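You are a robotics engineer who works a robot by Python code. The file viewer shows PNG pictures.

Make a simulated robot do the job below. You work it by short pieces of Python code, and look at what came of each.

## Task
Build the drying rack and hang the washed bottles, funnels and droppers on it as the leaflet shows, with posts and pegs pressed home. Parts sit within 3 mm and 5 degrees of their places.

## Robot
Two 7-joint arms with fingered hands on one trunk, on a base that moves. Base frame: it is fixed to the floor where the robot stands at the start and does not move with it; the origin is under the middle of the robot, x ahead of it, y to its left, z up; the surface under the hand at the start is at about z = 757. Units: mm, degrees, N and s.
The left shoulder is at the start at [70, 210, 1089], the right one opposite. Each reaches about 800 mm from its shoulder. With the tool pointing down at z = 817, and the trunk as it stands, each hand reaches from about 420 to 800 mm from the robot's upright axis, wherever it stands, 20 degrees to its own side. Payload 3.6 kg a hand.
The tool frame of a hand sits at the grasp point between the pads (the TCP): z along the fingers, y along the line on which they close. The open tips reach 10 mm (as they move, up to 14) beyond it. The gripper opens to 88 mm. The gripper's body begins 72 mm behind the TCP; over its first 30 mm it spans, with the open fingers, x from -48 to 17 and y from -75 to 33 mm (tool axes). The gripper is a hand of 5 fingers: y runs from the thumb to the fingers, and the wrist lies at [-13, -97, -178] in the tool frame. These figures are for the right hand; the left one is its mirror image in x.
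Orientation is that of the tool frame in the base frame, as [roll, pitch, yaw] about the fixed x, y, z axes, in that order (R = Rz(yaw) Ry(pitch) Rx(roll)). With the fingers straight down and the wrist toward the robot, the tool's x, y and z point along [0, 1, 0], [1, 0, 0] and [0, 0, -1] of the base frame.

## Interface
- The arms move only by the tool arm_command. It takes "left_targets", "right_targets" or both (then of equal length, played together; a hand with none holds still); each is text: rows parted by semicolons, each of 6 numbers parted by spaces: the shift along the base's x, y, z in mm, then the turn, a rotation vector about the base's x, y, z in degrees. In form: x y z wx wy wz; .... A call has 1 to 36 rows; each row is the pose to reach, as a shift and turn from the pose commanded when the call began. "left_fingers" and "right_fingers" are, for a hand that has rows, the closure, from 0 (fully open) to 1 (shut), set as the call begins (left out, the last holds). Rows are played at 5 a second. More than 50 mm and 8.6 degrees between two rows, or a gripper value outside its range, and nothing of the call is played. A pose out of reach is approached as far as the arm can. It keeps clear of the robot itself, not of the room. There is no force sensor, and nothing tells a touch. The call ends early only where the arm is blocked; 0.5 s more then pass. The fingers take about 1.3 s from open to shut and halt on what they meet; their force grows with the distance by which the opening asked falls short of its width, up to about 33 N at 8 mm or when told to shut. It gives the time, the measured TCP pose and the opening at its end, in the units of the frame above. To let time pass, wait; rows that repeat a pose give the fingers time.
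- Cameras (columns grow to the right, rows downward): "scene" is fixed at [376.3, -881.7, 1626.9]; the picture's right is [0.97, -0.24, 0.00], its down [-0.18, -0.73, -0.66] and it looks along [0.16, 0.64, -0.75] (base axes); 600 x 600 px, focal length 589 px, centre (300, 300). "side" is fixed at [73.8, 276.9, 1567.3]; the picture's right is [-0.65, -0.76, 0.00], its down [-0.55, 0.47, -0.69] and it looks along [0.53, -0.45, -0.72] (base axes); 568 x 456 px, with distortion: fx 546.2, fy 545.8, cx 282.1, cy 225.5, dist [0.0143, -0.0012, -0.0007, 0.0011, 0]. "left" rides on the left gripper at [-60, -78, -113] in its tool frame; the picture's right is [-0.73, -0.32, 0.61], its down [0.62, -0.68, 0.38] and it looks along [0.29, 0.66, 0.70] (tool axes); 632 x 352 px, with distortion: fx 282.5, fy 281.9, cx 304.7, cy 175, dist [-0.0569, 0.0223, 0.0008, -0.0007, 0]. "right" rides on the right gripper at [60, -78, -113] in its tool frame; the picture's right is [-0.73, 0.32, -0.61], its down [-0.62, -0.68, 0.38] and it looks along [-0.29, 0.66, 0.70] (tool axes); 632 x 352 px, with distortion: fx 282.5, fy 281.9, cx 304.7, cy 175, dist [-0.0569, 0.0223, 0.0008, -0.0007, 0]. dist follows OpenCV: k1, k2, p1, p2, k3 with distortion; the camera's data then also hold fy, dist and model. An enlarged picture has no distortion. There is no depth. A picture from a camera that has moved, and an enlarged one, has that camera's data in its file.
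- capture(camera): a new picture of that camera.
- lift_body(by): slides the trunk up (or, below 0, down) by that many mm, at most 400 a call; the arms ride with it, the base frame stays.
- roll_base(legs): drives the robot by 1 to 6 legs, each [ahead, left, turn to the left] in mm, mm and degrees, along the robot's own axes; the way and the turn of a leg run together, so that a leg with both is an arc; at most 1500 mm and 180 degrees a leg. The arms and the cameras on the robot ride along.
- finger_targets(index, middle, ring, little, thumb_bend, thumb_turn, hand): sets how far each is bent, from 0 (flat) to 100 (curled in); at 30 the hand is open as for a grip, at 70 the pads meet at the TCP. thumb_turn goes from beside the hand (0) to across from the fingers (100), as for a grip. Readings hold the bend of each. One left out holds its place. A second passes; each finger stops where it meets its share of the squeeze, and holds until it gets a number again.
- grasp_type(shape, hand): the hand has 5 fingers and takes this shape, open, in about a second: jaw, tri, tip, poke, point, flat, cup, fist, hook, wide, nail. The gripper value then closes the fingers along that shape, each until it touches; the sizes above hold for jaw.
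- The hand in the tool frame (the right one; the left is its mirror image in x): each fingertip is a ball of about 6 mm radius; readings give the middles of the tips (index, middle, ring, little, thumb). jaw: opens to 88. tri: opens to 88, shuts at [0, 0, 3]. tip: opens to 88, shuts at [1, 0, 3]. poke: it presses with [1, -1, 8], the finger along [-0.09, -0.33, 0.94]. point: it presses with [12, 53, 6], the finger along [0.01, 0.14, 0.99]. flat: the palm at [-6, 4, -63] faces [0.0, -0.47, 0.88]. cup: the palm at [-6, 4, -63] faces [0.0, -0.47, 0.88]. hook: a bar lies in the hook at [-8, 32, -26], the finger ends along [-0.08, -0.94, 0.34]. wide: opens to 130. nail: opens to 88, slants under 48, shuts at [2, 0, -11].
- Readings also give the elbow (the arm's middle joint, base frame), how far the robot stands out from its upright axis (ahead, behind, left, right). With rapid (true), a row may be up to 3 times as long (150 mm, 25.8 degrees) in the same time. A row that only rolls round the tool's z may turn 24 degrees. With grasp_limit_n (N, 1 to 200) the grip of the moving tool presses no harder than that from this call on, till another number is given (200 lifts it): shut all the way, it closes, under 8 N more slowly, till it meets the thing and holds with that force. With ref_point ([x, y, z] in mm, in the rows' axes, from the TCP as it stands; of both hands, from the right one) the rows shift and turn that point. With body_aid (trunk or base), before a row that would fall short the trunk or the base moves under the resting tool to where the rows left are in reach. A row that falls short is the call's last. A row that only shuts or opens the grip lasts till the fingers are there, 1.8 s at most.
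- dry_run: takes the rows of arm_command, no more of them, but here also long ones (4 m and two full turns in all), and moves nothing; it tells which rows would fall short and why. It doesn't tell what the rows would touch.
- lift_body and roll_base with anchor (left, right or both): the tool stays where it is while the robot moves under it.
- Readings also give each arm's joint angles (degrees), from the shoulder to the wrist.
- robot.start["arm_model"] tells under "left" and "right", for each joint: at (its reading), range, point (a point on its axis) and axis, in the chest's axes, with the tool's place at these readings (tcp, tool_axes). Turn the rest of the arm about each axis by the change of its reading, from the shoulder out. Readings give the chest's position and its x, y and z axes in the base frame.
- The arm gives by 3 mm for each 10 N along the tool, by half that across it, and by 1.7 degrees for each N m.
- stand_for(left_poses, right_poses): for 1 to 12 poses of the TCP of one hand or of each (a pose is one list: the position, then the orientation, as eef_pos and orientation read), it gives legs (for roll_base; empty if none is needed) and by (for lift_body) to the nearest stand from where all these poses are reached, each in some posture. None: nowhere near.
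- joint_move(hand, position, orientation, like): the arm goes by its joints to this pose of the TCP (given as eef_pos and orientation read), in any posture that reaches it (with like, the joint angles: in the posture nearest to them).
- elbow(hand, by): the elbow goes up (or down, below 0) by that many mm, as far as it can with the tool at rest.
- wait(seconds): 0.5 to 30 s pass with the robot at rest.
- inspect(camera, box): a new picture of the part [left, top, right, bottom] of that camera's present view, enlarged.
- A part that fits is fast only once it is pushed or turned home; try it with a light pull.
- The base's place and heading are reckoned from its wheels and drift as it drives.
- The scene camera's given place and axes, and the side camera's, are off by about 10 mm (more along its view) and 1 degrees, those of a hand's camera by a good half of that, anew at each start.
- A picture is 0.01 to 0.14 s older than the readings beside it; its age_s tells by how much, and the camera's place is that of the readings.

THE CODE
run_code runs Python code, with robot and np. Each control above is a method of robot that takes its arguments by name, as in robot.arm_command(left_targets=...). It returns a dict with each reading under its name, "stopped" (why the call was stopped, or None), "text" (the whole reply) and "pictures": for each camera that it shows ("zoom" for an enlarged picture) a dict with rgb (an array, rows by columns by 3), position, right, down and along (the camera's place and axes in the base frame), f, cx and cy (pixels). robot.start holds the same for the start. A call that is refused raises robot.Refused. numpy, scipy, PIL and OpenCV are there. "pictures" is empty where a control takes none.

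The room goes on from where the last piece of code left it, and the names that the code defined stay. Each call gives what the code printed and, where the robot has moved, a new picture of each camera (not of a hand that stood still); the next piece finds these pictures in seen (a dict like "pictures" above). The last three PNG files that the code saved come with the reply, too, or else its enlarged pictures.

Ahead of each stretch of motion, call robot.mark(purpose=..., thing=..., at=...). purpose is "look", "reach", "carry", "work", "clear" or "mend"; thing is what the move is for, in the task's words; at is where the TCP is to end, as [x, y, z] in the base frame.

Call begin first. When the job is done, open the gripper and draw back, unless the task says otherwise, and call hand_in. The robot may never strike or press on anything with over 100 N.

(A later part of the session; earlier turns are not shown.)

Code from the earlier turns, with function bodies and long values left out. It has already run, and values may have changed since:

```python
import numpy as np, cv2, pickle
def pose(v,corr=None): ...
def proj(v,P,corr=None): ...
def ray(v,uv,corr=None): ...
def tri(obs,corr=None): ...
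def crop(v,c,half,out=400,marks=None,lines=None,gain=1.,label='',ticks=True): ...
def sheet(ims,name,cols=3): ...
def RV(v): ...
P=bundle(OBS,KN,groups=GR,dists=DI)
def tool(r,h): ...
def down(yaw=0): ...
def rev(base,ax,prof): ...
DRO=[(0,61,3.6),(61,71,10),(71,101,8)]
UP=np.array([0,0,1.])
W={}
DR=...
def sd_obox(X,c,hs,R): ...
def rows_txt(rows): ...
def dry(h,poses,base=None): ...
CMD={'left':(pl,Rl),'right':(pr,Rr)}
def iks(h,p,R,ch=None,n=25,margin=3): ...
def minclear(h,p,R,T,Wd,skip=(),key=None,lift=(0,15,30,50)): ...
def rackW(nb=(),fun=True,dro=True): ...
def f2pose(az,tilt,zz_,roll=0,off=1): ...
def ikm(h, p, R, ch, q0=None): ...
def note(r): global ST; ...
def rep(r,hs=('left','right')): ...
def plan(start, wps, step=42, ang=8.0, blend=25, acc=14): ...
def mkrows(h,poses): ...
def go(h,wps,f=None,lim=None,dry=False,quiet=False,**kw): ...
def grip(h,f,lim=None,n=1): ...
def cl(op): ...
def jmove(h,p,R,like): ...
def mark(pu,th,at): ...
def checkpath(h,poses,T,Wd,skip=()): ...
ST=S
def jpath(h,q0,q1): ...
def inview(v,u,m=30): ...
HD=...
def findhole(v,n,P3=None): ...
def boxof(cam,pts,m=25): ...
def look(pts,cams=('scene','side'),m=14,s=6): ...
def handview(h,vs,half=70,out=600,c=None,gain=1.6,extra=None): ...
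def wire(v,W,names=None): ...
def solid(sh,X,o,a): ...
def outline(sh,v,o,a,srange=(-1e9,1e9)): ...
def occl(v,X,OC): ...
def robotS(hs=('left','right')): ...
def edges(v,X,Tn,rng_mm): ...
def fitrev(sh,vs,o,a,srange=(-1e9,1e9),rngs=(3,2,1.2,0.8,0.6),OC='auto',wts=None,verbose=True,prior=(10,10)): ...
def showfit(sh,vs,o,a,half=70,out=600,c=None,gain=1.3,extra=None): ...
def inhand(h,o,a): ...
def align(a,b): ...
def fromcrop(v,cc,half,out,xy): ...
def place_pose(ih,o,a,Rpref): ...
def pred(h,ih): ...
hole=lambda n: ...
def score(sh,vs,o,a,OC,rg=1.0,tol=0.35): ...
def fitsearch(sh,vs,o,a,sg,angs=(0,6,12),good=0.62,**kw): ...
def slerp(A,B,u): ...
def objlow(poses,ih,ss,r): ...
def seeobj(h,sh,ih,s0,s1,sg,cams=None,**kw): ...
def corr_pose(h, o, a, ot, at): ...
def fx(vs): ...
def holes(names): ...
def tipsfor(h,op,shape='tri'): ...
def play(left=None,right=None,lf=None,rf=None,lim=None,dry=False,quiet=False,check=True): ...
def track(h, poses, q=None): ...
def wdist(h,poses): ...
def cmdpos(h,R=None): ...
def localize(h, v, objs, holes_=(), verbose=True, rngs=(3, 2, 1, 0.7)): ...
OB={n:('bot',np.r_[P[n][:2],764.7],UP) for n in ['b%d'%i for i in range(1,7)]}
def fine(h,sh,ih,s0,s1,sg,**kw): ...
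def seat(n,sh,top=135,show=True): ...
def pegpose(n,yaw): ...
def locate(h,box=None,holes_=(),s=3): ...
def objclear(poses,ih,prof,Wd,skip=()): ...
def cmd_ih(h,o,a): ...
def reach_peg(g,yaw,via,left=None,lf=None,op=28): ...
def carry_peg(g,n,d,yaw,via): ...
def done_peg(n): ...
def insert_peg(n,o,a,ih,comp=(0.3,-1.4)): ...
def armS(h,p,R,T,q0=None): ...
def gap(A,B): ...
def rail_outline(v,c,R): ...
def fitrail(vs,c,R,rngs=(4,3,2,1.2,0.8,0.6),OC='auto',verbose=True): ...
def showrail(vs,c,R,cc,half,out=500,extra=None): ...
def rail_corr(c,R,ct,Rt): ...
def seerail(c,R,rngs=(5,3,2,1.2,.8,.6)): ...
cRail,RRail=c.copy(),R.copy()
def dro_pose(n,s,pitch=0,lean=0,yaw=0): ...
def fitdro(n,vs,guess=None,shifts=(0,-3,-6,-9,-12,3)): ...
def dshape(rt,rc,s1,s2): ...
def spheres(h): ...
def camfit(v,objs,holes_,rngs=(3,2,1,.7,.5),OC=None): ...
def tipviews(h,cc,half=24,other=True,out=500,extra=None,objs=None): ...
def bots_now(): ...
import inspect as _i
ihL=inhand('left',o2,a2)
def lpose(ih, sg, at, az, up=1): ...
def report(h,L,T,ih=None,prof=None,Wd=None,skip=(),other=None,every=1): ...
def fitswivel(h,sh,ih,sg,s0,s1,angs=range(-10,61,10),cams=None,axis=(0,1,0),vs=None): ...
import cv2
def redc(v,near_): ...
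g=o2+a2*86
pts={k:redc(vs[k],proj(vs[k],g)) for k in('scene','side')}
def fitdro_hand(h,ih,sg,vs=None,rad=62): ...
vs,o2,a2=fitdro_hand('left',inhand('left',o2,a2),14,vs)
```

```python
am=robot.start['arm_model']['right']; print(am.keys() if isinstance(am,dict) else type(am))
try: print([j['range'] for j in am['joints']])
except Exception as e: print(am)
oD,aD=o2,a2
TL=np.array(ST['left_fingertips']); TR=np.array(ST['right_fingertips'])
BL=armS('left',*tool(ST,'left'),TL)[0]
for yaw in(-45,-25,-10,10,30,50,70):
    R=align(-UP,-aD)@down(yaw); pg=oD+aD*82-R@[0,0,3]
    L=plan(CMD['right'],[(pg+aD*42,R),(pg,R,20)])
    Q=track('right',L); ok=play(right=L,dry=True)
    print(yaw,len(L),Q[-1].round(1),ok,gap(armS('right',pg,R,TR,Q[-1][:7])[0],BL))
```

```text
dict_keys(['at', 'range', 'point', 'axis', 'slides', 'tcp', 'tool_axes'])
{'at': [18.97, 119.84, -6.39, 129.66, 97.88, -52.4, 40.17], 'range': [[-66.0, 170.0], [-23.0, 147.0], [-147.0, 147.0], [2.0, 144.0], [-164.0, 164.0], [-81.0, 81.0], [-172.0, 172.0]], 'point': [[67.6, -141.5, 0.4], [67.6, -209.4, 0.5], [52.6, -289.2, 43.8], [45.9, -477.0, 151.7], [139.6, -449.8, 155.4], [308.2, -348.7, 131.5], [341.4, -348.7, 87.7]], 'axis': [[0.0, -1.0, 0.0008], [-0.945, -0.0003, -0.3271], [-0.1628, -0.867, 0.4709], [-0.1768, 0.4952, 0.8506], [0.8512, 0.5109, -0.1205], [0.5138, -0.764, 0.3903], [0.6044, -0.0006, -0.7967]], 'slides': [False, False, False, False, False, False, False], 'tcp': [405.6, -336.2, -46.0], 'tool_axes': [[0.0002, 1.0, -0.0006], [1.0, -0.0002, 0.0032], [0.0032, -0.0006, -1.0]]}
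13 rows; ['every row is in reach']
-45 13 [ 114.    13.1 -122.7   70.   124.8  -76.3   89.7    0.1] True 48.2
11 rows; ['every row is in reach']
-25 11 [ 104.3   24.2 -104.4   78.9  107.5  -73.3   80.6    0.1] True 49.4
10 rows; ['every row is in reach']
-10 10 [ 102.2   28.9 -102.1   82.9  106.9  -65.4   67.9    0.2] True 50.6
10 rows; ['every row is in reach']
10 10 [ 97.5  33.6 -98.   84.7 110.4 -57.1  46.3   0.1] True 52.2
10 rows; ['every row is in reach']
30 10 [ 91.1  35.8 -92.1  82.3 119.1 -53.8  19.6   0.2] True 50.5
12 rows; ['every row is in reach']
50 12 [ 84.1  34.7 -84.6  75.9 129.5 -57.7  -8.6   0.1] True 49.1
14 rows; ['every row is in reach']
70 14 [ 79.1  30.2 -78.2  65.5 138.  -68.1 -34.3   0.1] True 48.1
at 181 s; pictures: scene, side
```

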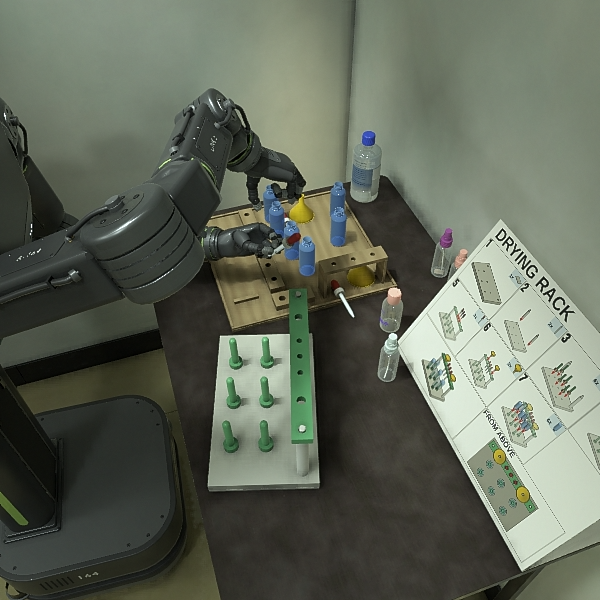

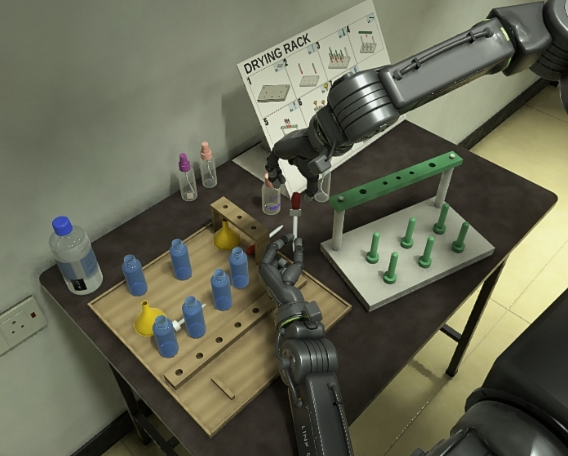

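```python
Wd=dict(W); Wd['dro']=rev(oD,aD,DRO)
R=align(-UP,-aD)@down(-22); pg=oD+aD*80-R@[0,0,3]
L=plan(CMD['right'],[(pg+aD*52,slerp(CMD['right'][1],R,0.8),42,12),(pg+aD*30,R,25)])
report('right',L,TR,Wd=Wd)
print(min(checkpath('right',[x],TR,Wd)[0][0] for x in L))
if min(checkpath('right',[x],TR,Wd)[0][0] for x in L)>7:
    mark('reach','dropper',pg)
    play(right=L)
    ihL=inhand('left',oD,aD)
    vs,o2,a2=fitdro_hand('left',ihL,17)
    print(o2,a2,'bulb moved',o2+80*a2-oD-80*aD,ST['left_opening'])
    sheet(showfit('dro',vs,o2,a2,out=500),'fit.png')
```

```text
0 [ 522. -137. 1011.] hand (43.8, 'dro', 'middletip') arms 91.7 elb [ 330. -438. 1230.]
 1 [ 528. -143. 1009.] hand (36.8, 'dro', 'middletip') arms 90.0 elb [ 332. -441. 1225.]
 2 [ 536. -151. 1005.] hand (27.8, 'dro', 'middletip') arms 88.9 elb [ 334. -444. 1217.]
 3 [ 546. -161. 1000.] hand (22.7, 'dro', 'middletip') arms 89.0 elb [ 337. -447. 1208.]
 4 [ 556. -171.  996.] hand (24.0, 'dro', 'middletip') arms 90.2 elb [ 340. -448. 1198.]
 5 [ 565. -181.  991.] hand (28.3, 'dro', 'indextip') arms 93.2 elb [ 344. -448. 1189.]
 6 [ 571. -187.  987.] hand (27.5, 'dro', 'thumbtip') arms 94.9 elb [ 346. -447. 1181.]
 7 [ 568. -184.  980.] hand (22.0, 'dro', 'thumbtip') arms 87.8 elb [ 348. -446. 1175.]
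 8 [ 564. -180.  974.] hand (17.9, 'dro', 'thumbtip') arms 80.8 elb [ 350. -445. 1170.]
 9 [ 562. -179.  971.] hand (16.7, 'dro', 'thumbtip') arms 78.0 elb [ 351. -445. 1168.]
16.7
t=184.4 stopped: None []
  right [ 562.6 -179.7  969.1] [-142.3  -13.1   63.3] err [ 0.38 -0.93 -1.87] [-0.17  0.28 -0.1 ] open 43.6 q [110, 24, -110, 76, 115, -71, 73] elb [345, -440, 1186]
bulb [ 546.25 -167.56  948.69] [0.12, 0.12] dist from grip 66.58651891197718
fit o [ 510.29 -129.2   882.82] a [0.429, -0.4561, 0.7797] tilt 38.77 sd [0.1  0.08 0.07 0.11 0.08] {'scene': (129, 0.89), 'side': (124, 0.91), 'left': (66, 0.68)}
 score 0.85
[ 510.29 -129.2   882.82] [ 0.43 -0.46  0.78] bulb moved [-2.34 -1.32 -0.32] 4.9
at 184 s; pictures: scene, right, side, fit.png
```

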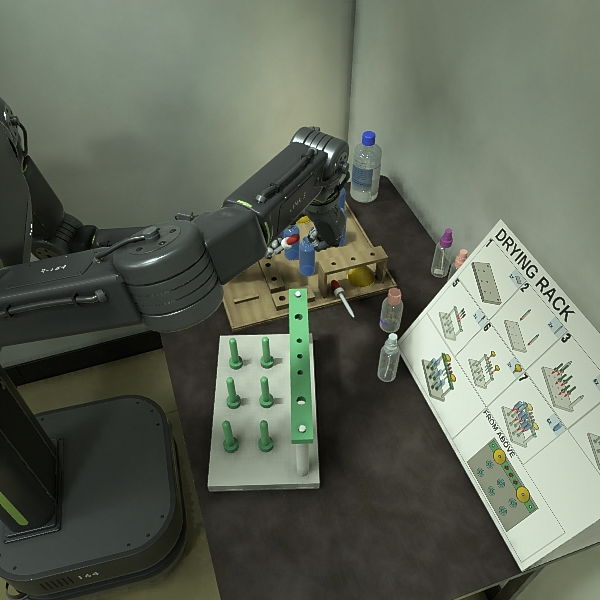

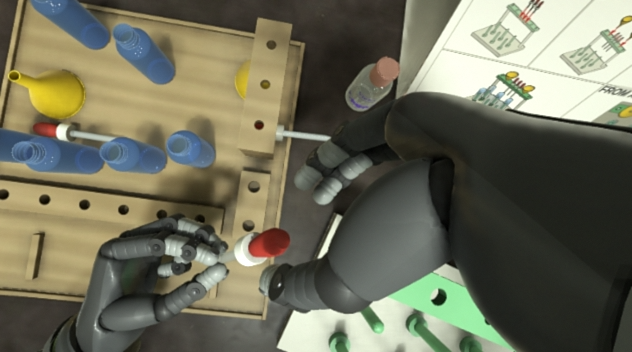

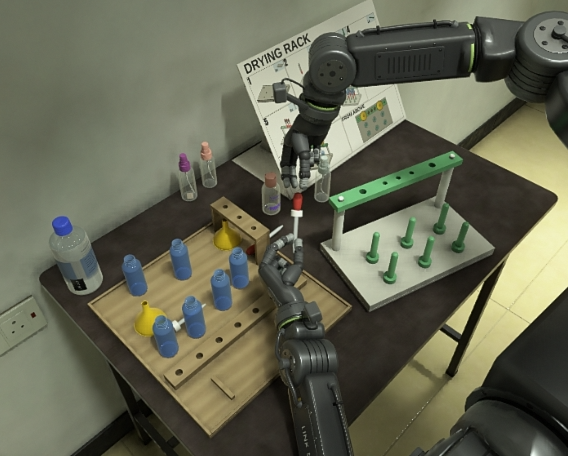

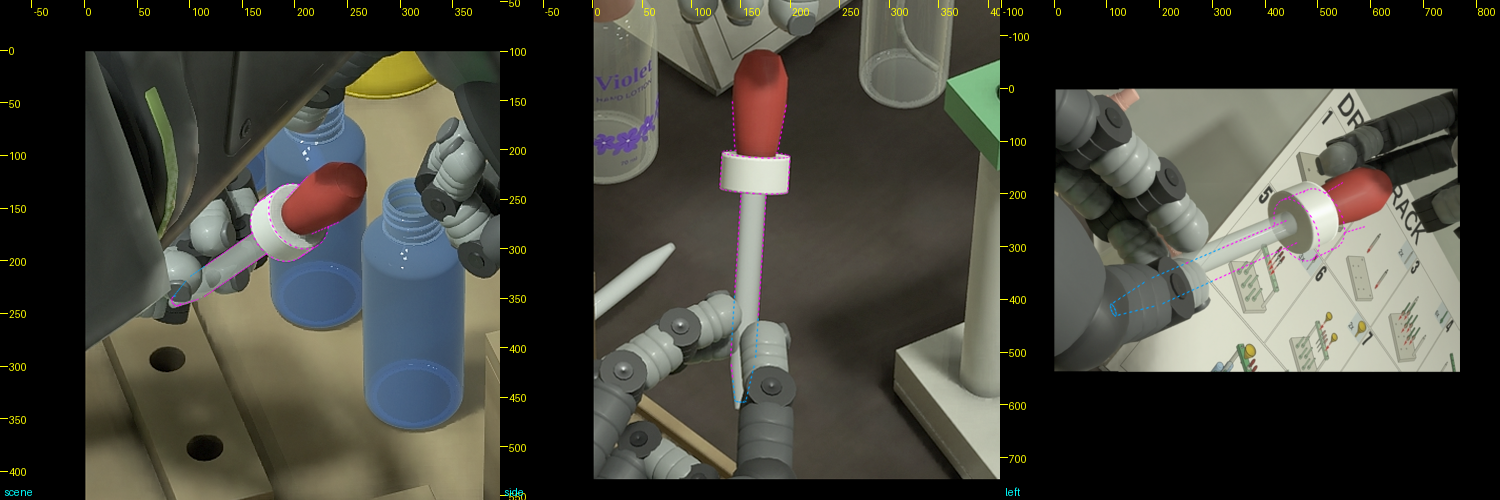

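```python
oD,aD=o2,a2
R=align(CMD['right'][1][:,2],-aD)@CMD['right'][1]; pg=oD+aD*80-R@[0,0,3]+[-0.8,-0.4,0]
mark('reach','dropper',pg)
go('right',[(pg,R,20)],f=cl(30),lim=7)
grip('right',1.0,lim=7)
print(ST['right_fingertips'],ST['left_opening'])
ihR=cmd_ih('right',oD,aD)
vs=look([oD,oD+101*aD],('scene','side','right','left'),m=20)
o2,a2=fitsearch('dro',vs,oD,aD,60,wts={'left':.1,'right':.1}); print(o2,a2,cmd_ih('right',o2,a2),inhand('right',o2,a2))
sheet(showfit('dro',vs,o2,a2,out=450),'fit.png',cols=4)
```

```text
t=185.6 stopped: None []
  right [ 543.6 -168.1  946.9] [-143.5  -14.9   62.1] err [-1.5  -0.65 -0.63] [ 0.24  0.13 -0.22] open 30.5 q [109, 26, -112, 85, 110, -65, 81] elb [343, -452, 1181]
t=187.7 stopped: None []
  right [ 543.8 -167.8  947. ] [-143.5  -14.9   62.1] err [-1.3  -0.35 -0.53] [ 0.24  0.13 -0.22] open 7.1 q [109, 26, -112, 85, 110, -65, 81] elb [342, -451, 1182]
[[6.7, 10.9, 3.4], [-6.8, 4.9, 1.9], [-21.6, -5.6, -51.2], [-29.2, -7.0, -56.6], [-0.3, -9.6, 1.6]] 2.3
fit o [ 510.2  -130.24  883.36] a [0.4471, -0.4399, 0.7788] tilt 38.85 sd [0.12 0.11 0.07 0.15 0.13] {'scene': (81, 0.9), 'side': (115, 0.95), 'right': (79, 0.85), 'left': (67, 0.58)}
 score 0.88
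[ 510.2  -130.24  883.36] [ 0.45 -0.44  0.78] (array([-0.09,  0.39, 81.98]), array([ 0.02,  0.01, -1.  ])) (array([ 0.52,  1.25, 81.17]), array([ 0.03,  0.01, -1.  ]))
at 188 s; pictures: scene, right, side, fit.png
```

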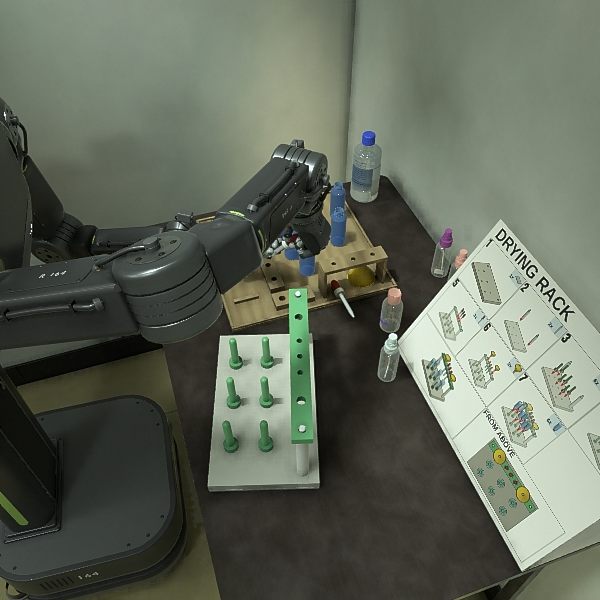

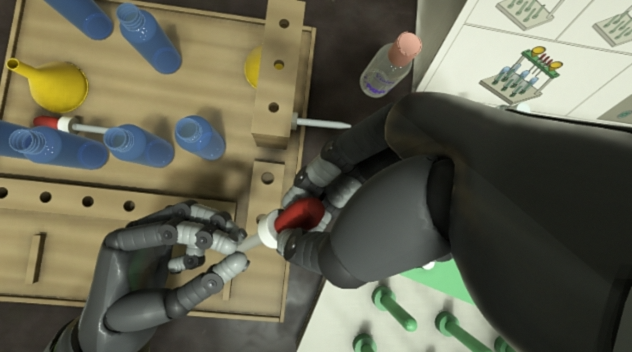

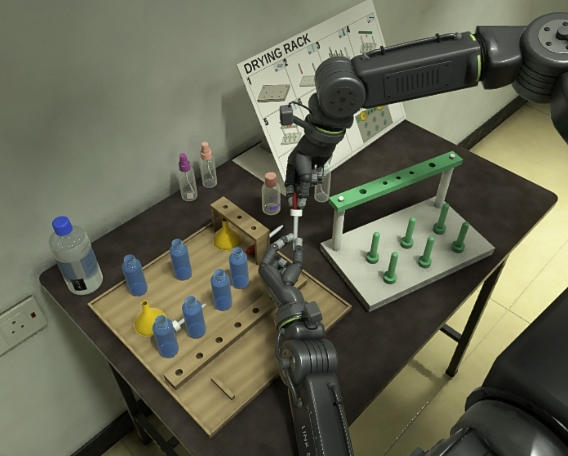

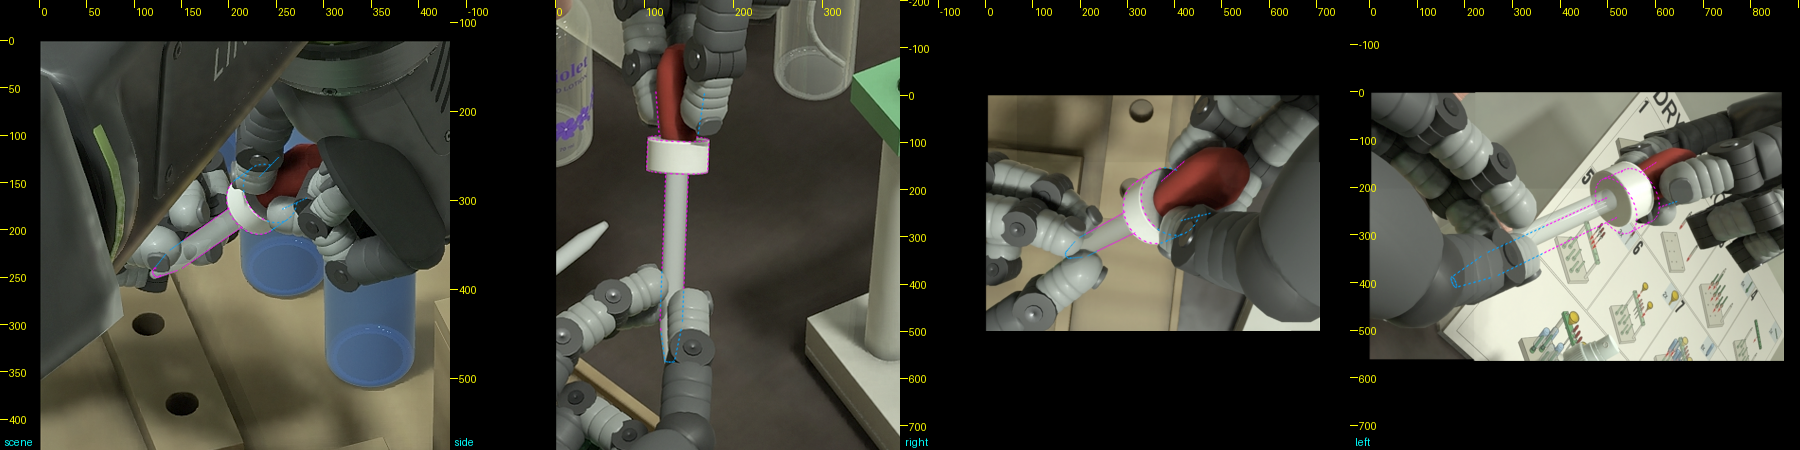

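```python
print(ST['right_bend'],ST['left_bend'],ST['left_fingertips'])
r=robot.dry_run(right_targets='0 0 0 0 0 0'); print(r['text'])
g=o2+a2*79; gl=o2+a2*17
ims=[]
for c in (g,gl):
    for k in('scene','side','right','left'):
        v=vs[k]; pp,RR,f_=pose(v); z=(c-pp)@RR[:,2]
        ims.append(crop(v,proj(v,c),24*f_/z,450,gain=1.7,label=k,ticks=False))
sheet(ims,'g.png',cols=4)
```

```text
[66.0, 71.0, 99.0, 100.0, 66.0, 100.0] [71.0, 70.0, 99.0, 100.0, 69.0, 100.0] [[-7.0, 4.6, 2.4], [7.1, 7.3, 3.1], [21.2, -5.1, -52.9], [30.8, -6.4, -56.0], [0.2, -7.1, 2.7]]
every row is in reach
right fingertips at the last pose, as now bent (base frame): [[555.0, -163.0, 941.0], [544.0, -173.0, 942.0], [553.0, -207.0, 985.0], [550.0, -217.0, 988.0], [536.0, -164.0, 952.0]]
at 188 s; pictures: scene, side, g.png
```

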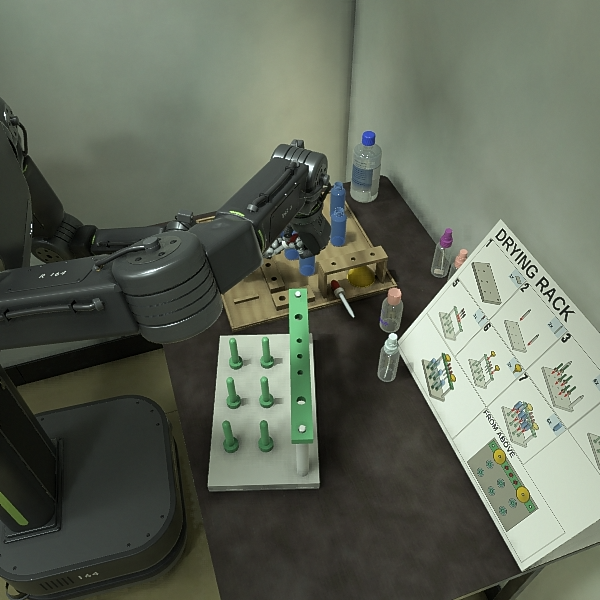

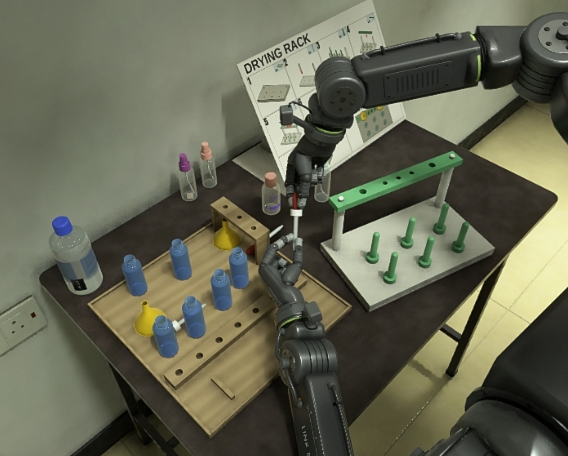

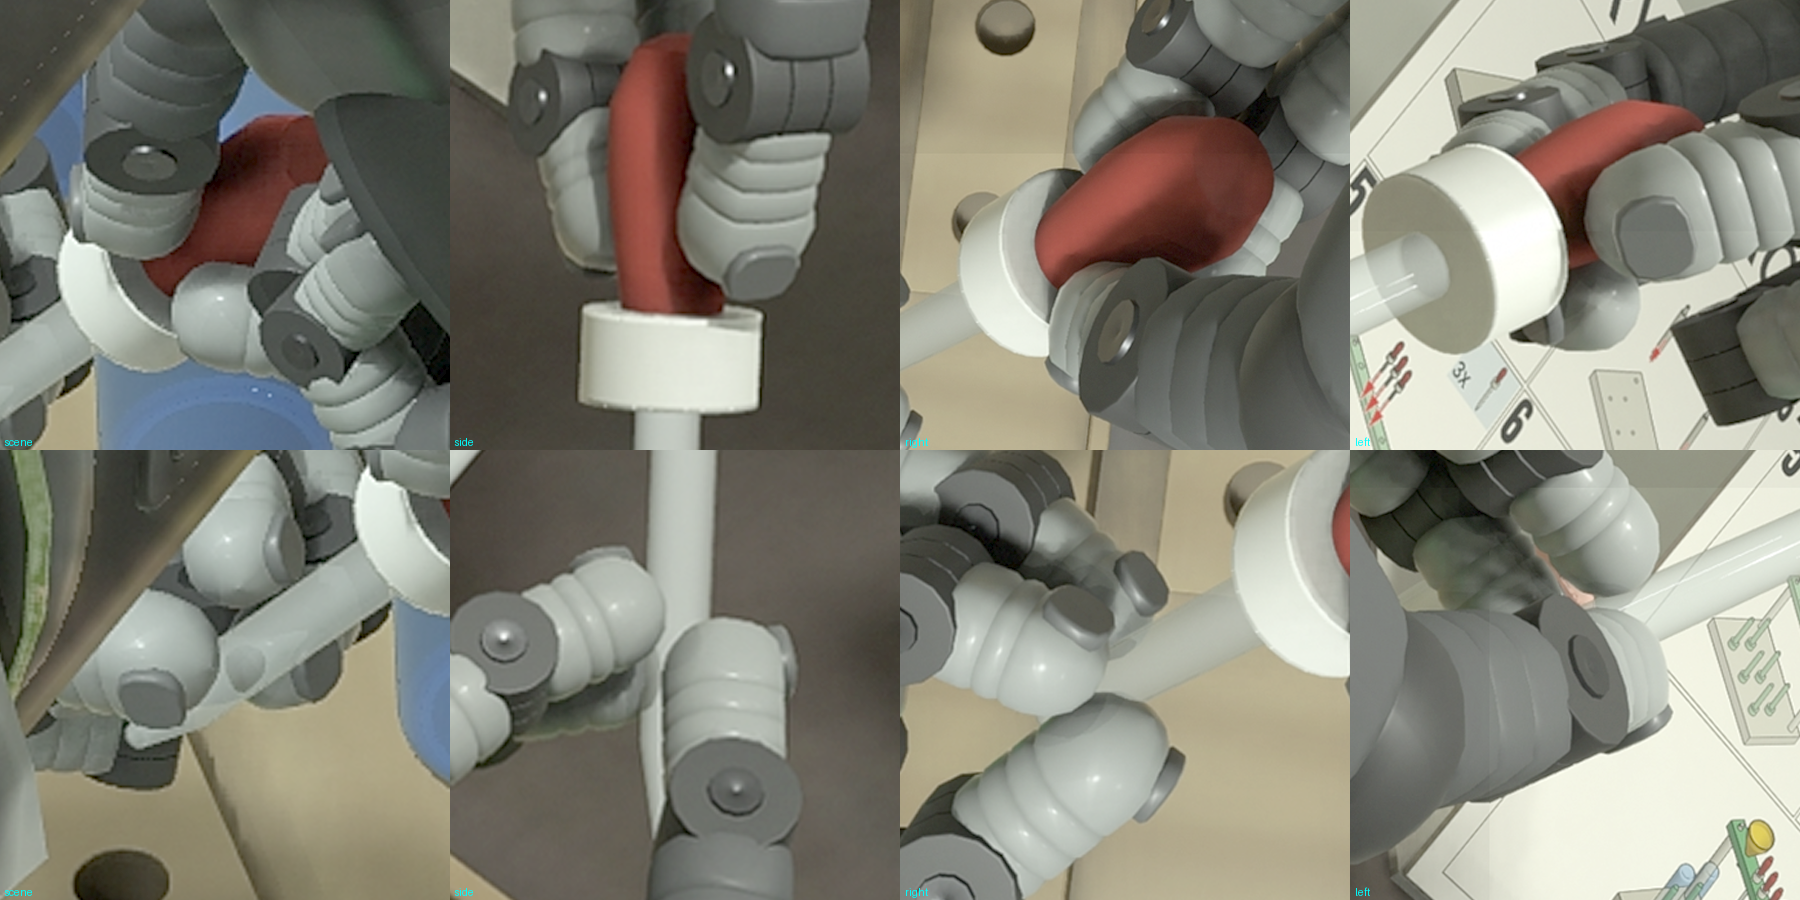

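```python
pc,Rc=CMD['right']; pn=pc+Rc[:,0]*3.2
mark('mend','dropper',pn)
play(right=[(pc,Rc),(pn,Rc)],rf=cl(18),lim=7)
grip('right',1.0,lim=7)
print(ST['right_fingertips'],ST['right_bend'],ST['left_bend'])
vs=look([oD,oD+101*aD],('scene','side','right','left'),m=20)
o2,a2=fitsearch('dro',vs,o2,a2,60,wts={'left':.1,'right':.1}); print(o2,a2,cmd_ih('right',o2,a2),inhand('right',o2,a2))
def closeups(vs,cs,half=24,name='g.png',out=450):
    ims=[]
    for c in cs:
        for k,v in vs.items():
            pp,RR,f_=pose(v); z=(c-pp)@RR[:,2]
            ims.append(crop(v,proj(v,c),half*f_/z,out,gain=1.6,label=k,ticks=False))
    sheet(ims,name,cols=len(vs))
closeups(vs,[o2+a2*79])
```

```text
t=189.5 stopped: None []
  right [ 545.6 -163.9  947. ] [-143.4  -14.9   62. ] err [-0.93  0.81 -1.34] [ 0.29  0.21 -0.29] open 18.7 q [109, 25, -111, 84, 111, -65, 81] elb [343, -450, 1184]
t=191.0 stopped: None []
  right [ 545.6 -163.8  946.8] [-143.5  -14.8   62. ] err [-0.93  0.91 -1.54] [ 0.15  0.17 -0.32] open 4.2 q [109, 25, -111, 84, 111, -65, 81] elb [343, -450, 1184]
[[7.5, 8.8, 4.4], [-7.6, 7.5, 3.7], [-21.3, -5.8, -51.0], [-30.2, -6.8, -56.8], [-0.3, -10.5, 2.4]] [67.0, 70.0, 99.0, 99.0, 67.0, 100.0] [71.0, 69.0, 99.0, 100.0, 69.0, 100.0]
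fit o [ 510.46 -130.93  882.69] a [0.4425, -0.4217, 0.7914] tilt 37.68 sd [0.11 0.1  0.06 0.13 0.11] {'scene': (88, 0.9), 'side': (110, 0.95), 'right': (61, 0.92), 'left': (69, 0.58)}
 score 0.86
[ 510.46 -130.93  882.69] [ 0.44 -0.42  0.79] (array([-3.93,  1.16, 82.08]), array([ 0.04, -0.  , -1.  ])) (array([-4.26,  1.43, 80.04]), array([ 0.04, -0.01, -1.  ]))
at 191 s; pictures: scene, right, side, g.png
```

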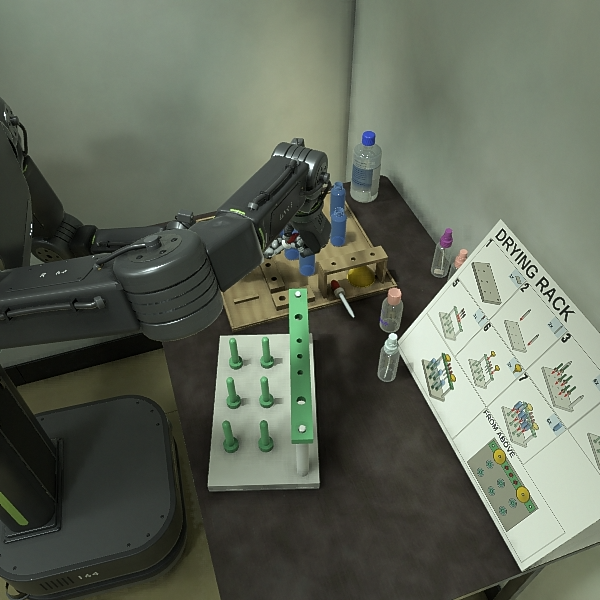

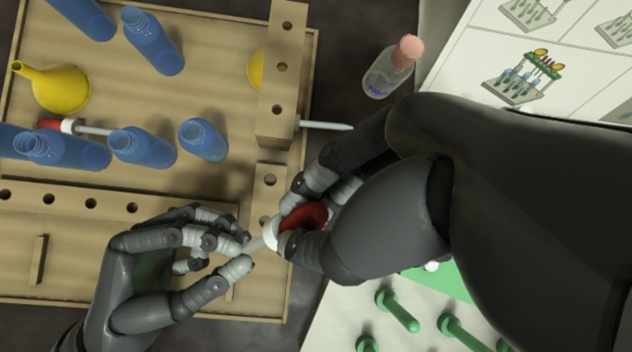

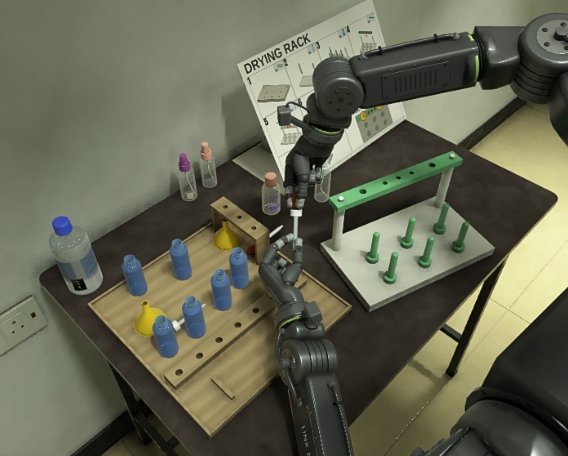

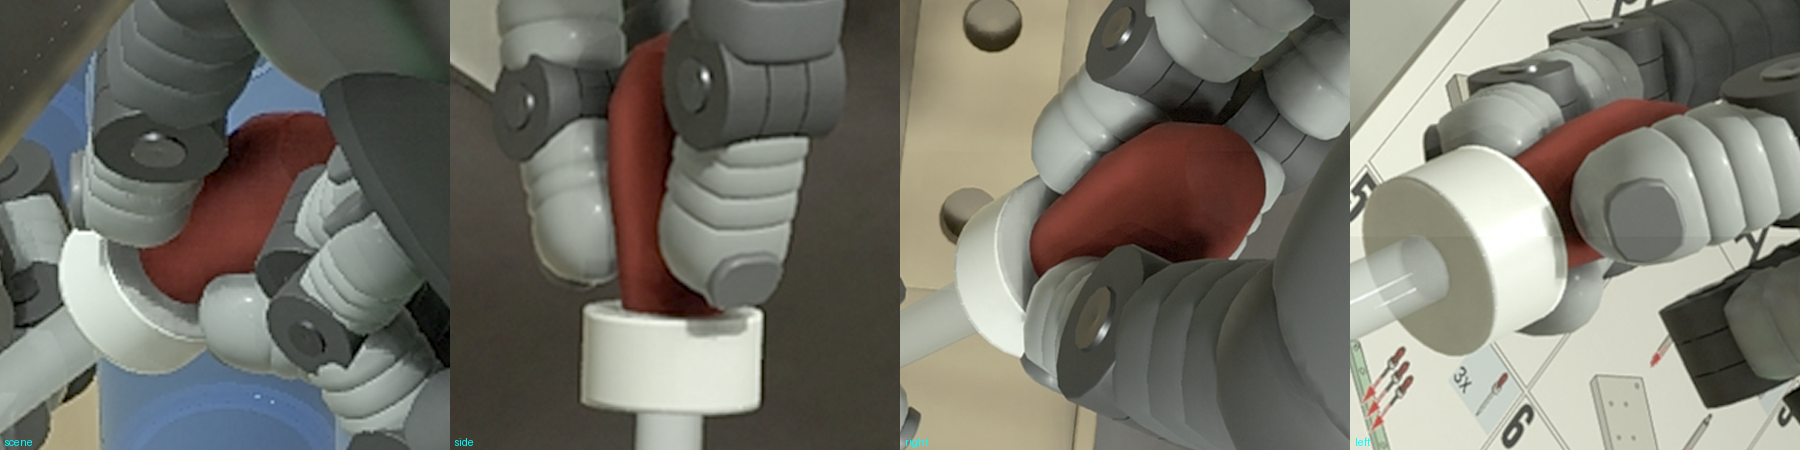

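```python
oD,aD=o2,a2; ihR=cmd_ih('right',oD,aD)
out=seerail(cRail,RRail); print(type(out),len(out))
for x in out:
    if isinstance(x,np.ndarray): print(x)
print([k for k in P], HD)
for n in('d2','d3'):
    vs=look([DR[n][0],DR[n][1]],('scene','side'),m=20); fitdro(n,vs,shifts=(0,-3,3))
    sheet(showfit('dro',vs,*OB[n][1:],out=500),n+'.png',cols=2)
```

```text
rail c [ 503.61 -379.84  906.36] rpy [  0.05  -0.09 -12.92] {'scene': (349, 0.99), 'side': (445, 1.0)}
PA hole bottom - post top [  0.01   0.45 -18.24]
PB hole bottom - post top [ -0.04   0.5  -18.44]
<class 'tuple'> 3
[ 503.61 -379.84  906.36]
[[ 0.97  0.22 -0.  ]
 [-0.22  0.97 -0.  ]
 [ 0.    0.    1.  ]]
['PA', 'PB', 'b1', 'b2', 'b3', 'b4', 'b5', 'b6', 'd1', 'd2', 'd3', 'f1', 'f2', 'h1', 'h2', 'h3', 'h4', 'h5', 'h6', 'pa', 'pb', 'r1', 'r7', 's1', 's2', 's3', 'r2', 'r3', 'r4', 'r5', 'r6', 'g1', 'g2', 'g3', 'g4', 'g5', 'g6', 'st_a', 'st_b', 'st_c', 'st_d', 'tray1', 'tray2', 'tray3', 'tray4', 'c1', 'c2', 'c3', 'c4', 'violet', 'spray', 'water', 'pink', 'leaf_bl', 'lf_tl', 'lf_bl', 'lf_br'] {'PA': 12.55, 'PB': 12.55, 'r1': 11.3, 'r7': 11.3, 'r2': 13.5, 'r6': 13.5, 'r3': 9.1, 'r4': 9.1, 'r5': 9.1, 's1': 9.45, 's2': 9.45, 's3': 9.45, 'h1': 10.7, 'h2': 10.7, 'h3': 10.7, 'h4': 10.7, 'h5': 10.7, 'h6': 10.7}
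d2 tip [588.91   9.78 779.67] end [584.89 110.63 775.93] score 0.43
d3 tip [ 647.82 -221.09  774.19] end [ 636.09 -120.77  774.88] score 0.70
at 191 s; pictures: a.png, d2.png, d3.png
```

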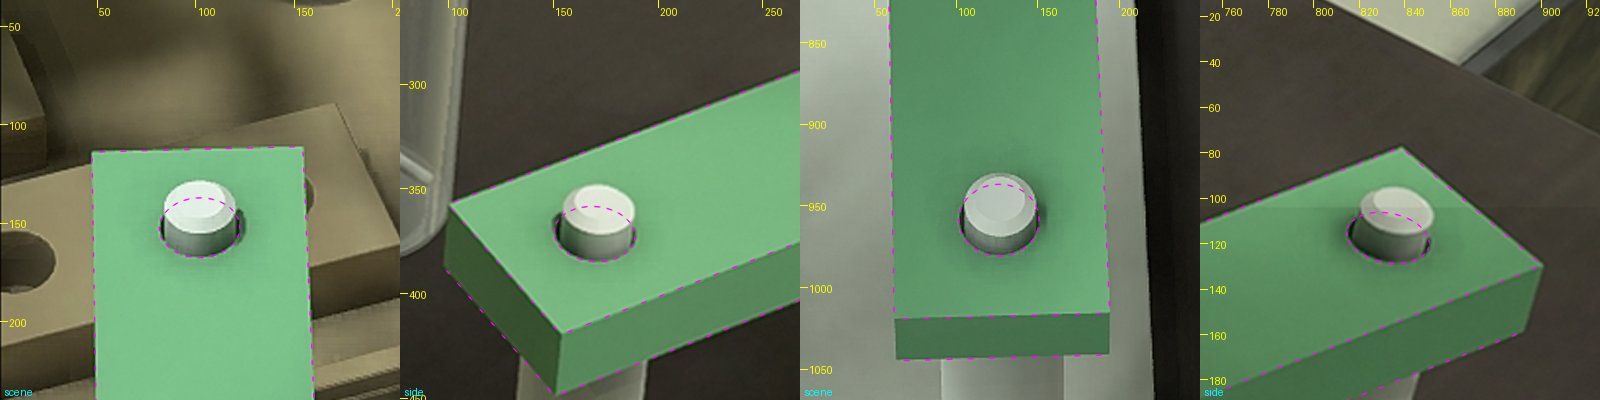

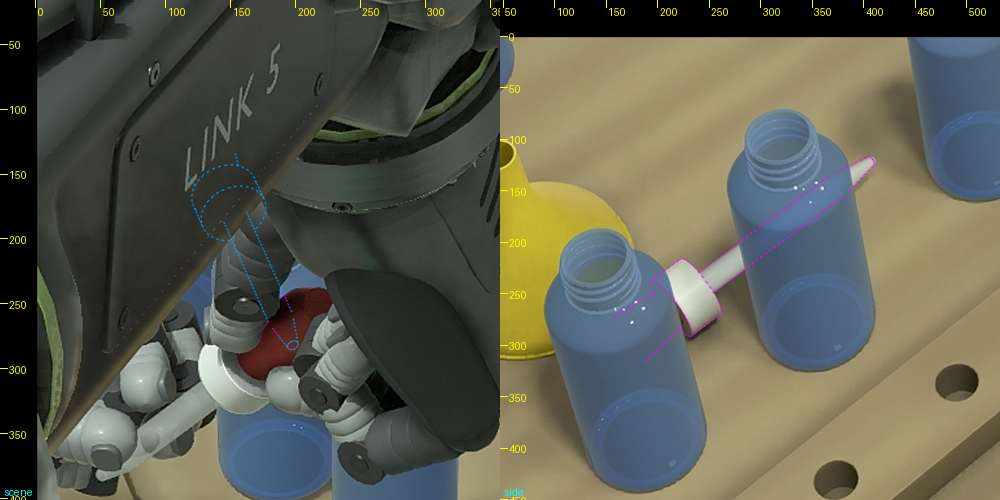

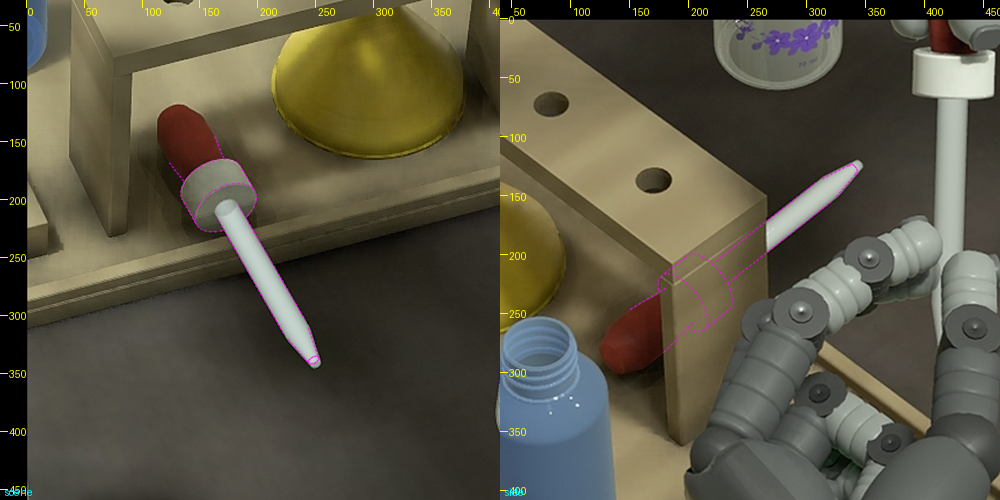

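```python
cRail,RRail=out[1],out[2]
DR['d2']=(np.array([591.1,8.1,774.8]),np.array([585.3,108.9,774.4])); u=(DR['d2'][1]-DR['d2'][0]); u/=np.linalg.norm(u); W['d2']=rev(DR['d2'][0],u,DRO); OB['d2']=('dro',DR['d2'][0],u)
RHo={n:cRail+RRail@[0,d,0] for n,d in(('r2',78),('r3',30),('r4',0),('r5',-30),('r6',-78))}
for n in RHo: P[n]=RHo[n].copy()
try:
    x=holes(list(RHo)); print(x)
except Exception as e: print('err',e)
for n in RHo: print(n,RHo[n],P[n])
print(tipsfor('left',14,'tip'),tipsfor('left',14,'tri'))
res=[]
for s in(16,20,24,28):
  for pitch in(-10,0,10,20):
    for lean in(0,10,20,30):
        p,R=dro_pose('d2',s,pitch,lean); T=tipsfor('left',14,'tip')
        res.append((minclear('left',p,R,T,W,skip=('d2','tray','table')),s,pitch,lean))
res.sort(key=lambda x:-(x[0][0] if isinstance(x[0],tuple) else x[0]))
for x in res[:14]: print(x)
```

```text
{'r2': [[0.08, 0.06, 0.0], [-0.12, -0.04, 0.0]], 'r3': [[0.08, 0.1, 0.0], [-0.12, -0.08, 0.0]], 'r4': [[0.09, 0.11, 0.0], [-0.11, -0.05, 0.0]], 'r5': [[0.1, 0.14, 0.0], [-0.07, -0.13, 0.0]], 'r6': [[-0.01, -0.34, 0.0], [-0.11, -0.12, 0.0]]}
None
r2 [ 521.05 -303.82  906.42] [ 521.05 -303.82  906.42]
r3 [ 510.32 -350.6   906.38] [ 510.32 -350.6   906.38]
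r4 [ 503.61 -379.84  906.36] [ 503.61 -379.84  906.36]
r5 [ 496.9  -409.08  906.33] [ 496.9  -409.08  906.33]
r6 [ 486.17 -455.87  906.29] [ 486.17 -455.87  906.29]
[[ -1.64  13.     4.2 ]
 [  8.    -5.   -46.  ]
 [ 21.    -5.   -48.  ]
 [ 30.    -7.   -53.  ]
 [ -0.   -13.     3.5 ]] [[ -7.8  13.    4.2]
 [  7.3  13.    3.9]
 [ 21.   -5.  -48. ]
 [ 30.   -7.  -53. ]
 [ -0.  -13.    3.5]]
((8.7, 'b2', 'thumbtip'), 16, 10, 30)
((7.7, 'b2', 'thumbtip'), 16, 0, 30)
((6.1, 'b2', 'thumbtip'), 20, 20, 30)
((6.0, 'b2', 'thumb'), 16, 0, 20)
((5.6, 'b3', 'thenar'), 16, 10, 20)
((5.2, 'b2', 'thumbtip'), 20, 10, 30)
((4.9, 'b2', 'thumb'), 16, -10, 30)
((4.5, 'b2', 'thumbtip'), 20, 10, 20)
((4.4, 'b2', 'thumbtip'), 20, 0, 30)
((3.9, 'b2', 'thumbtip'), 20, 10, 10)
((3.8, 'b3', 'thenar'), 16, 20, 30)
((2.8, 'b2', 'thumbtip'), 24, 20, 30)
((2.7, 'b3', 'thenar'), 16, 10, 10)
((2.6, 'b2', 'thumb'), 20, 0, 20)
at 191 s; pictures: 1172_zoom.png, 1173_zoom.png, 1174_zoom.png
```

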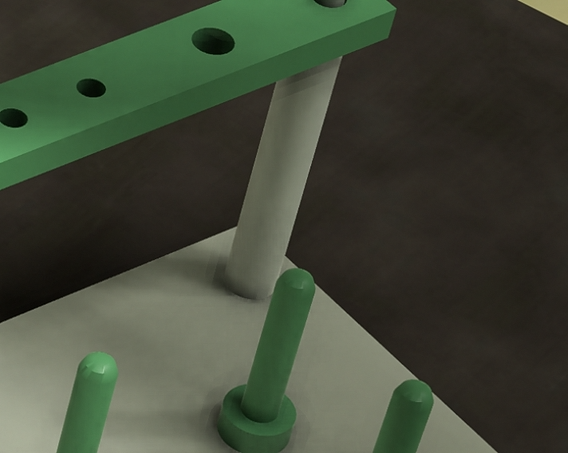

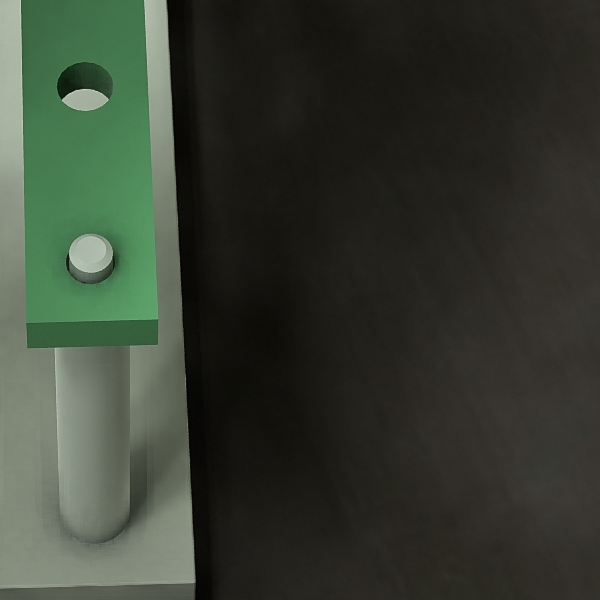

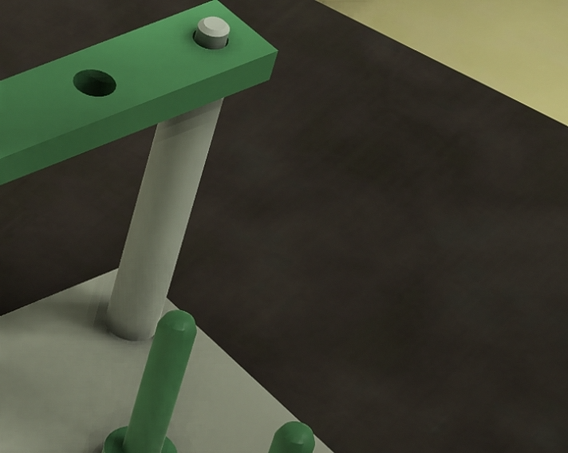

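```python
pc,Rc=CMD['right']
ph,Rh=place_pose(ihR,RHo['r3']+[0,0,10],UP,down(0))
wR=[(pc+aD*32,Rc,16),(np.array([540,-260,1015]),slerp(Rc,Rh,0.75)),(ph+[0,0,8],Rh,30,10),(ph,Rh,10)]
LR=[CMD['right']]*2+plan(CMD['right'],wR)
TR=np.array(ST['right_fingertips'])
report('right',LR,TR,ihR,DRO,every=2)
print(track('right',LR)[-1],wdist('right',LR).min())
pl,Rl=CMD['left']
p2,R2=dro_pose('d2',18,10,15)
wL=[(pl+[-5,35,15],slerp(Rl,R2,0.1)),(np.array([575,-20,935]),slerp(Rl,R2,0.6)),(p2+[8,0,135],R2)]
LL=[CMD['left']]*6+plan(CMD['left'],wL)
report('left',LL,tipsfor('left',26),every=2,other=LR[8])
print(len(LR),len(LL)); play(left=LL,right=LR,dry=True)
print(checkpath('left',[LL[-1]],tipsfor('left',88,'tip'),W))
```

```text
0 [ 547. -165.  948.] hand (58.8, 'railR', 'little') obj (78.7, 'railR') arms 44.1 elb [ 346. -447. 1182.]
 2 [ 551. -169.  956.] hand (64.4, 'railR', 'little') obj (78.7, 'railR') arms 53.5 elb [ 346. -448. 1184.]
 4 [ 559. -184.  976.] hand (76.4, 'railR', 'middle') obj (77.7, 'railR') arms 79.3 elb [ 341. -453. 1193.]
 6 [ 551. -218.  994.] hand (75.0, 'PA', 'middletip') obj (41.2, 'railR') arms 108.9 elb [ 319. -480. 1215.]
 8 [ 540. -257. 1012.] hand (87.9, 'PA', 'middletip') obj (17.7, 'PA') arms 147.2 elb [ 288. -513. 1230.]
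10 [ 524. -308. 1010.] hand (93.3, 'railR', 'middletip') obj (21.9, 'railR') arms 185.1 elb [ 253. -556. 1221.]
12 [ 510. -349. 1005.] hand (88.9, 'railR', 'indextip') obj (16.9, 'railR') arms 217.2 elb [ 221. -588. 1205.]
13 [ 510. -350.  999.] hand (82.1, 'railR', 'indextip') obj (10.0, 'railR') arms 215.0 elb [ 221. -589. 1202.]
[ 129.1    58.06 -121.79  119.06   76.63  -62.01   64.92    0.1 ] 354.0
 0 [ 517. -130.  900.] hand (35.7, 'table', 'wrist') arms 147.7 elb [106. 125. 795.]
 2 [ 517. -130.  900.] hand (35.7, 'table', 'wrist') arms 147.7 elb [106. 125. 795.]
 4 [ 517. -130.  900.] hand (35.7, 'table', 'wrist') arms 147.7 elb [106. 125. 795.]
 6 [ 516. -125.  903.] hand (42.8, 'table', 'wrist') arms 150.3 elb [110. 139. 798.]
 8 [514. -95. 915.] hand (58.3, 'b3', 'little') arms 167.3 elb [141. 217. 832.]
10 [529. -74. 921.] hand (52.0, 'b3', 'little') arms 180.0 elb [194. 279. 899.]
12 [546. -54. 926.] hand (59.5, 'b3', 'little') arms 192.9 elb [232. 303. 963.]
14 [563. -35. 931.] hand (62.6, 'b3', 'middletip') arms 175.8 elb [ 261.  302. 1004.]
16 [577. -16. 933.] hand (65.3, 'b3', 'middletip') arms 163.0 elb [ 288.  286. 1031.]
18 [585.  -1. 926.] hand (62.8, 'b3', 'middletip') arms 154.3 elb [ 312.  263. 1051.]
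20 [593.  14. 918.] hand (60.1, 'b3', 'indextip') arms 152.4 elb [ 333.  239. 1102.]
22 [598.  24. 913.] hand (58.3, 'b2', 'thumbtip') arms 146.9 elb [ 345.  212. 1136.]
23 [599.  26. 912.] hand (57.4, 'b2', 'thumbtip') arms 144.9 elb [ 347.  207. 1140.]
14 24
24 rows; ['every row is in reach']
((50.0, 'b6', 'indextip'), 0)
at 191 s; pictures: scene, side
```

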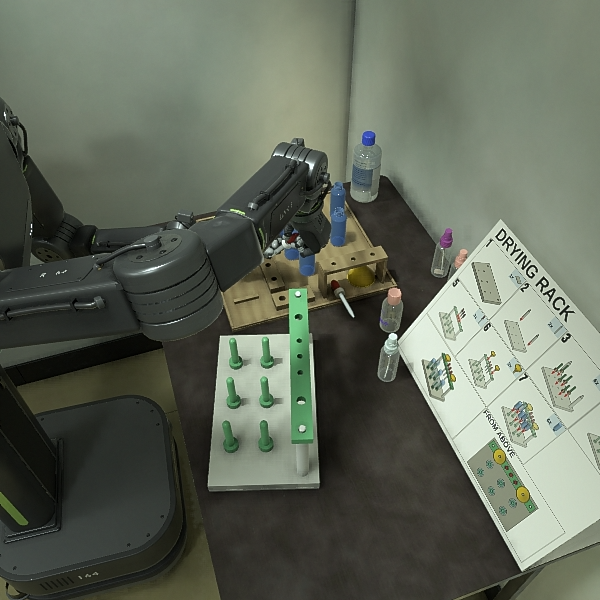

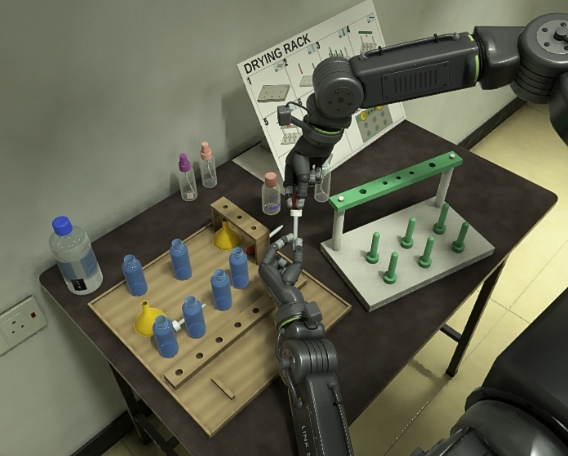

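```python
mark('carry','dropper',ph)
play(left=LL,right=LR,lf=cl(28))
print(ST['right_fingertips'],ST['right_bend'])
vs,o2,a2=fine('right','dro',ihR,0,101,78)
print(o2,a2,'tip-hole',o2-RHo['r3'],cmd_ih('right',o2,a2))
sheet(showfit('dro',vs,o2,a2,out=500),'fit.png')
```

```text
t=197.4 stopped: None []
  left [598.6  24.8 913.6] [-164.9   -9.8   93.2] err [-0.24 -0.84  1.11] [ 0.02  0.1  -0.08] open 27.2 q [98, 31, -99, 83, 73, -81, 56] elb [344, 212, 1129]
  right [ 509.9 -349.1  997.8] [-179.5   -2.2   89.8] err [ 0.38  0.73 -0.75] [-0.    0.25 -0.19] open 4.1 q [131, 57, -123, 119, 78, -62, 66] elb [220, -589, 1206]
[[7.0, 7.6, 4.1], [-6.6, 7.6, 2.5], [-21.3, -4.4, -55.1], [-31.2, -5.4, -59.6], [-0.3, -10.5, 2.4]] [67.0, 69.0, 100.0, 100.0, 67.0, 100.0]
fit o [ 507.01 -352.23  917.71] a [0.0475, 0.0289, 0.9985] tilt 3.19 sd [0.06 0.08 0.06 0.08 0.09] {'scene': (104, 0.92), 'side': (112, 0.89), 'right': (80, 0.5)}
 score 0.91
[ 507.01 -352.23  917.71] [0.05 0.03 1.  ] tip-hole [-3.31 -1.63 11.33] (array([-5.51, -2.16, 80.7 ]), array([ 0.07,  0.04, -1.  ]))
at 197 s; pictures: scene, right, left, side, fit.png
```

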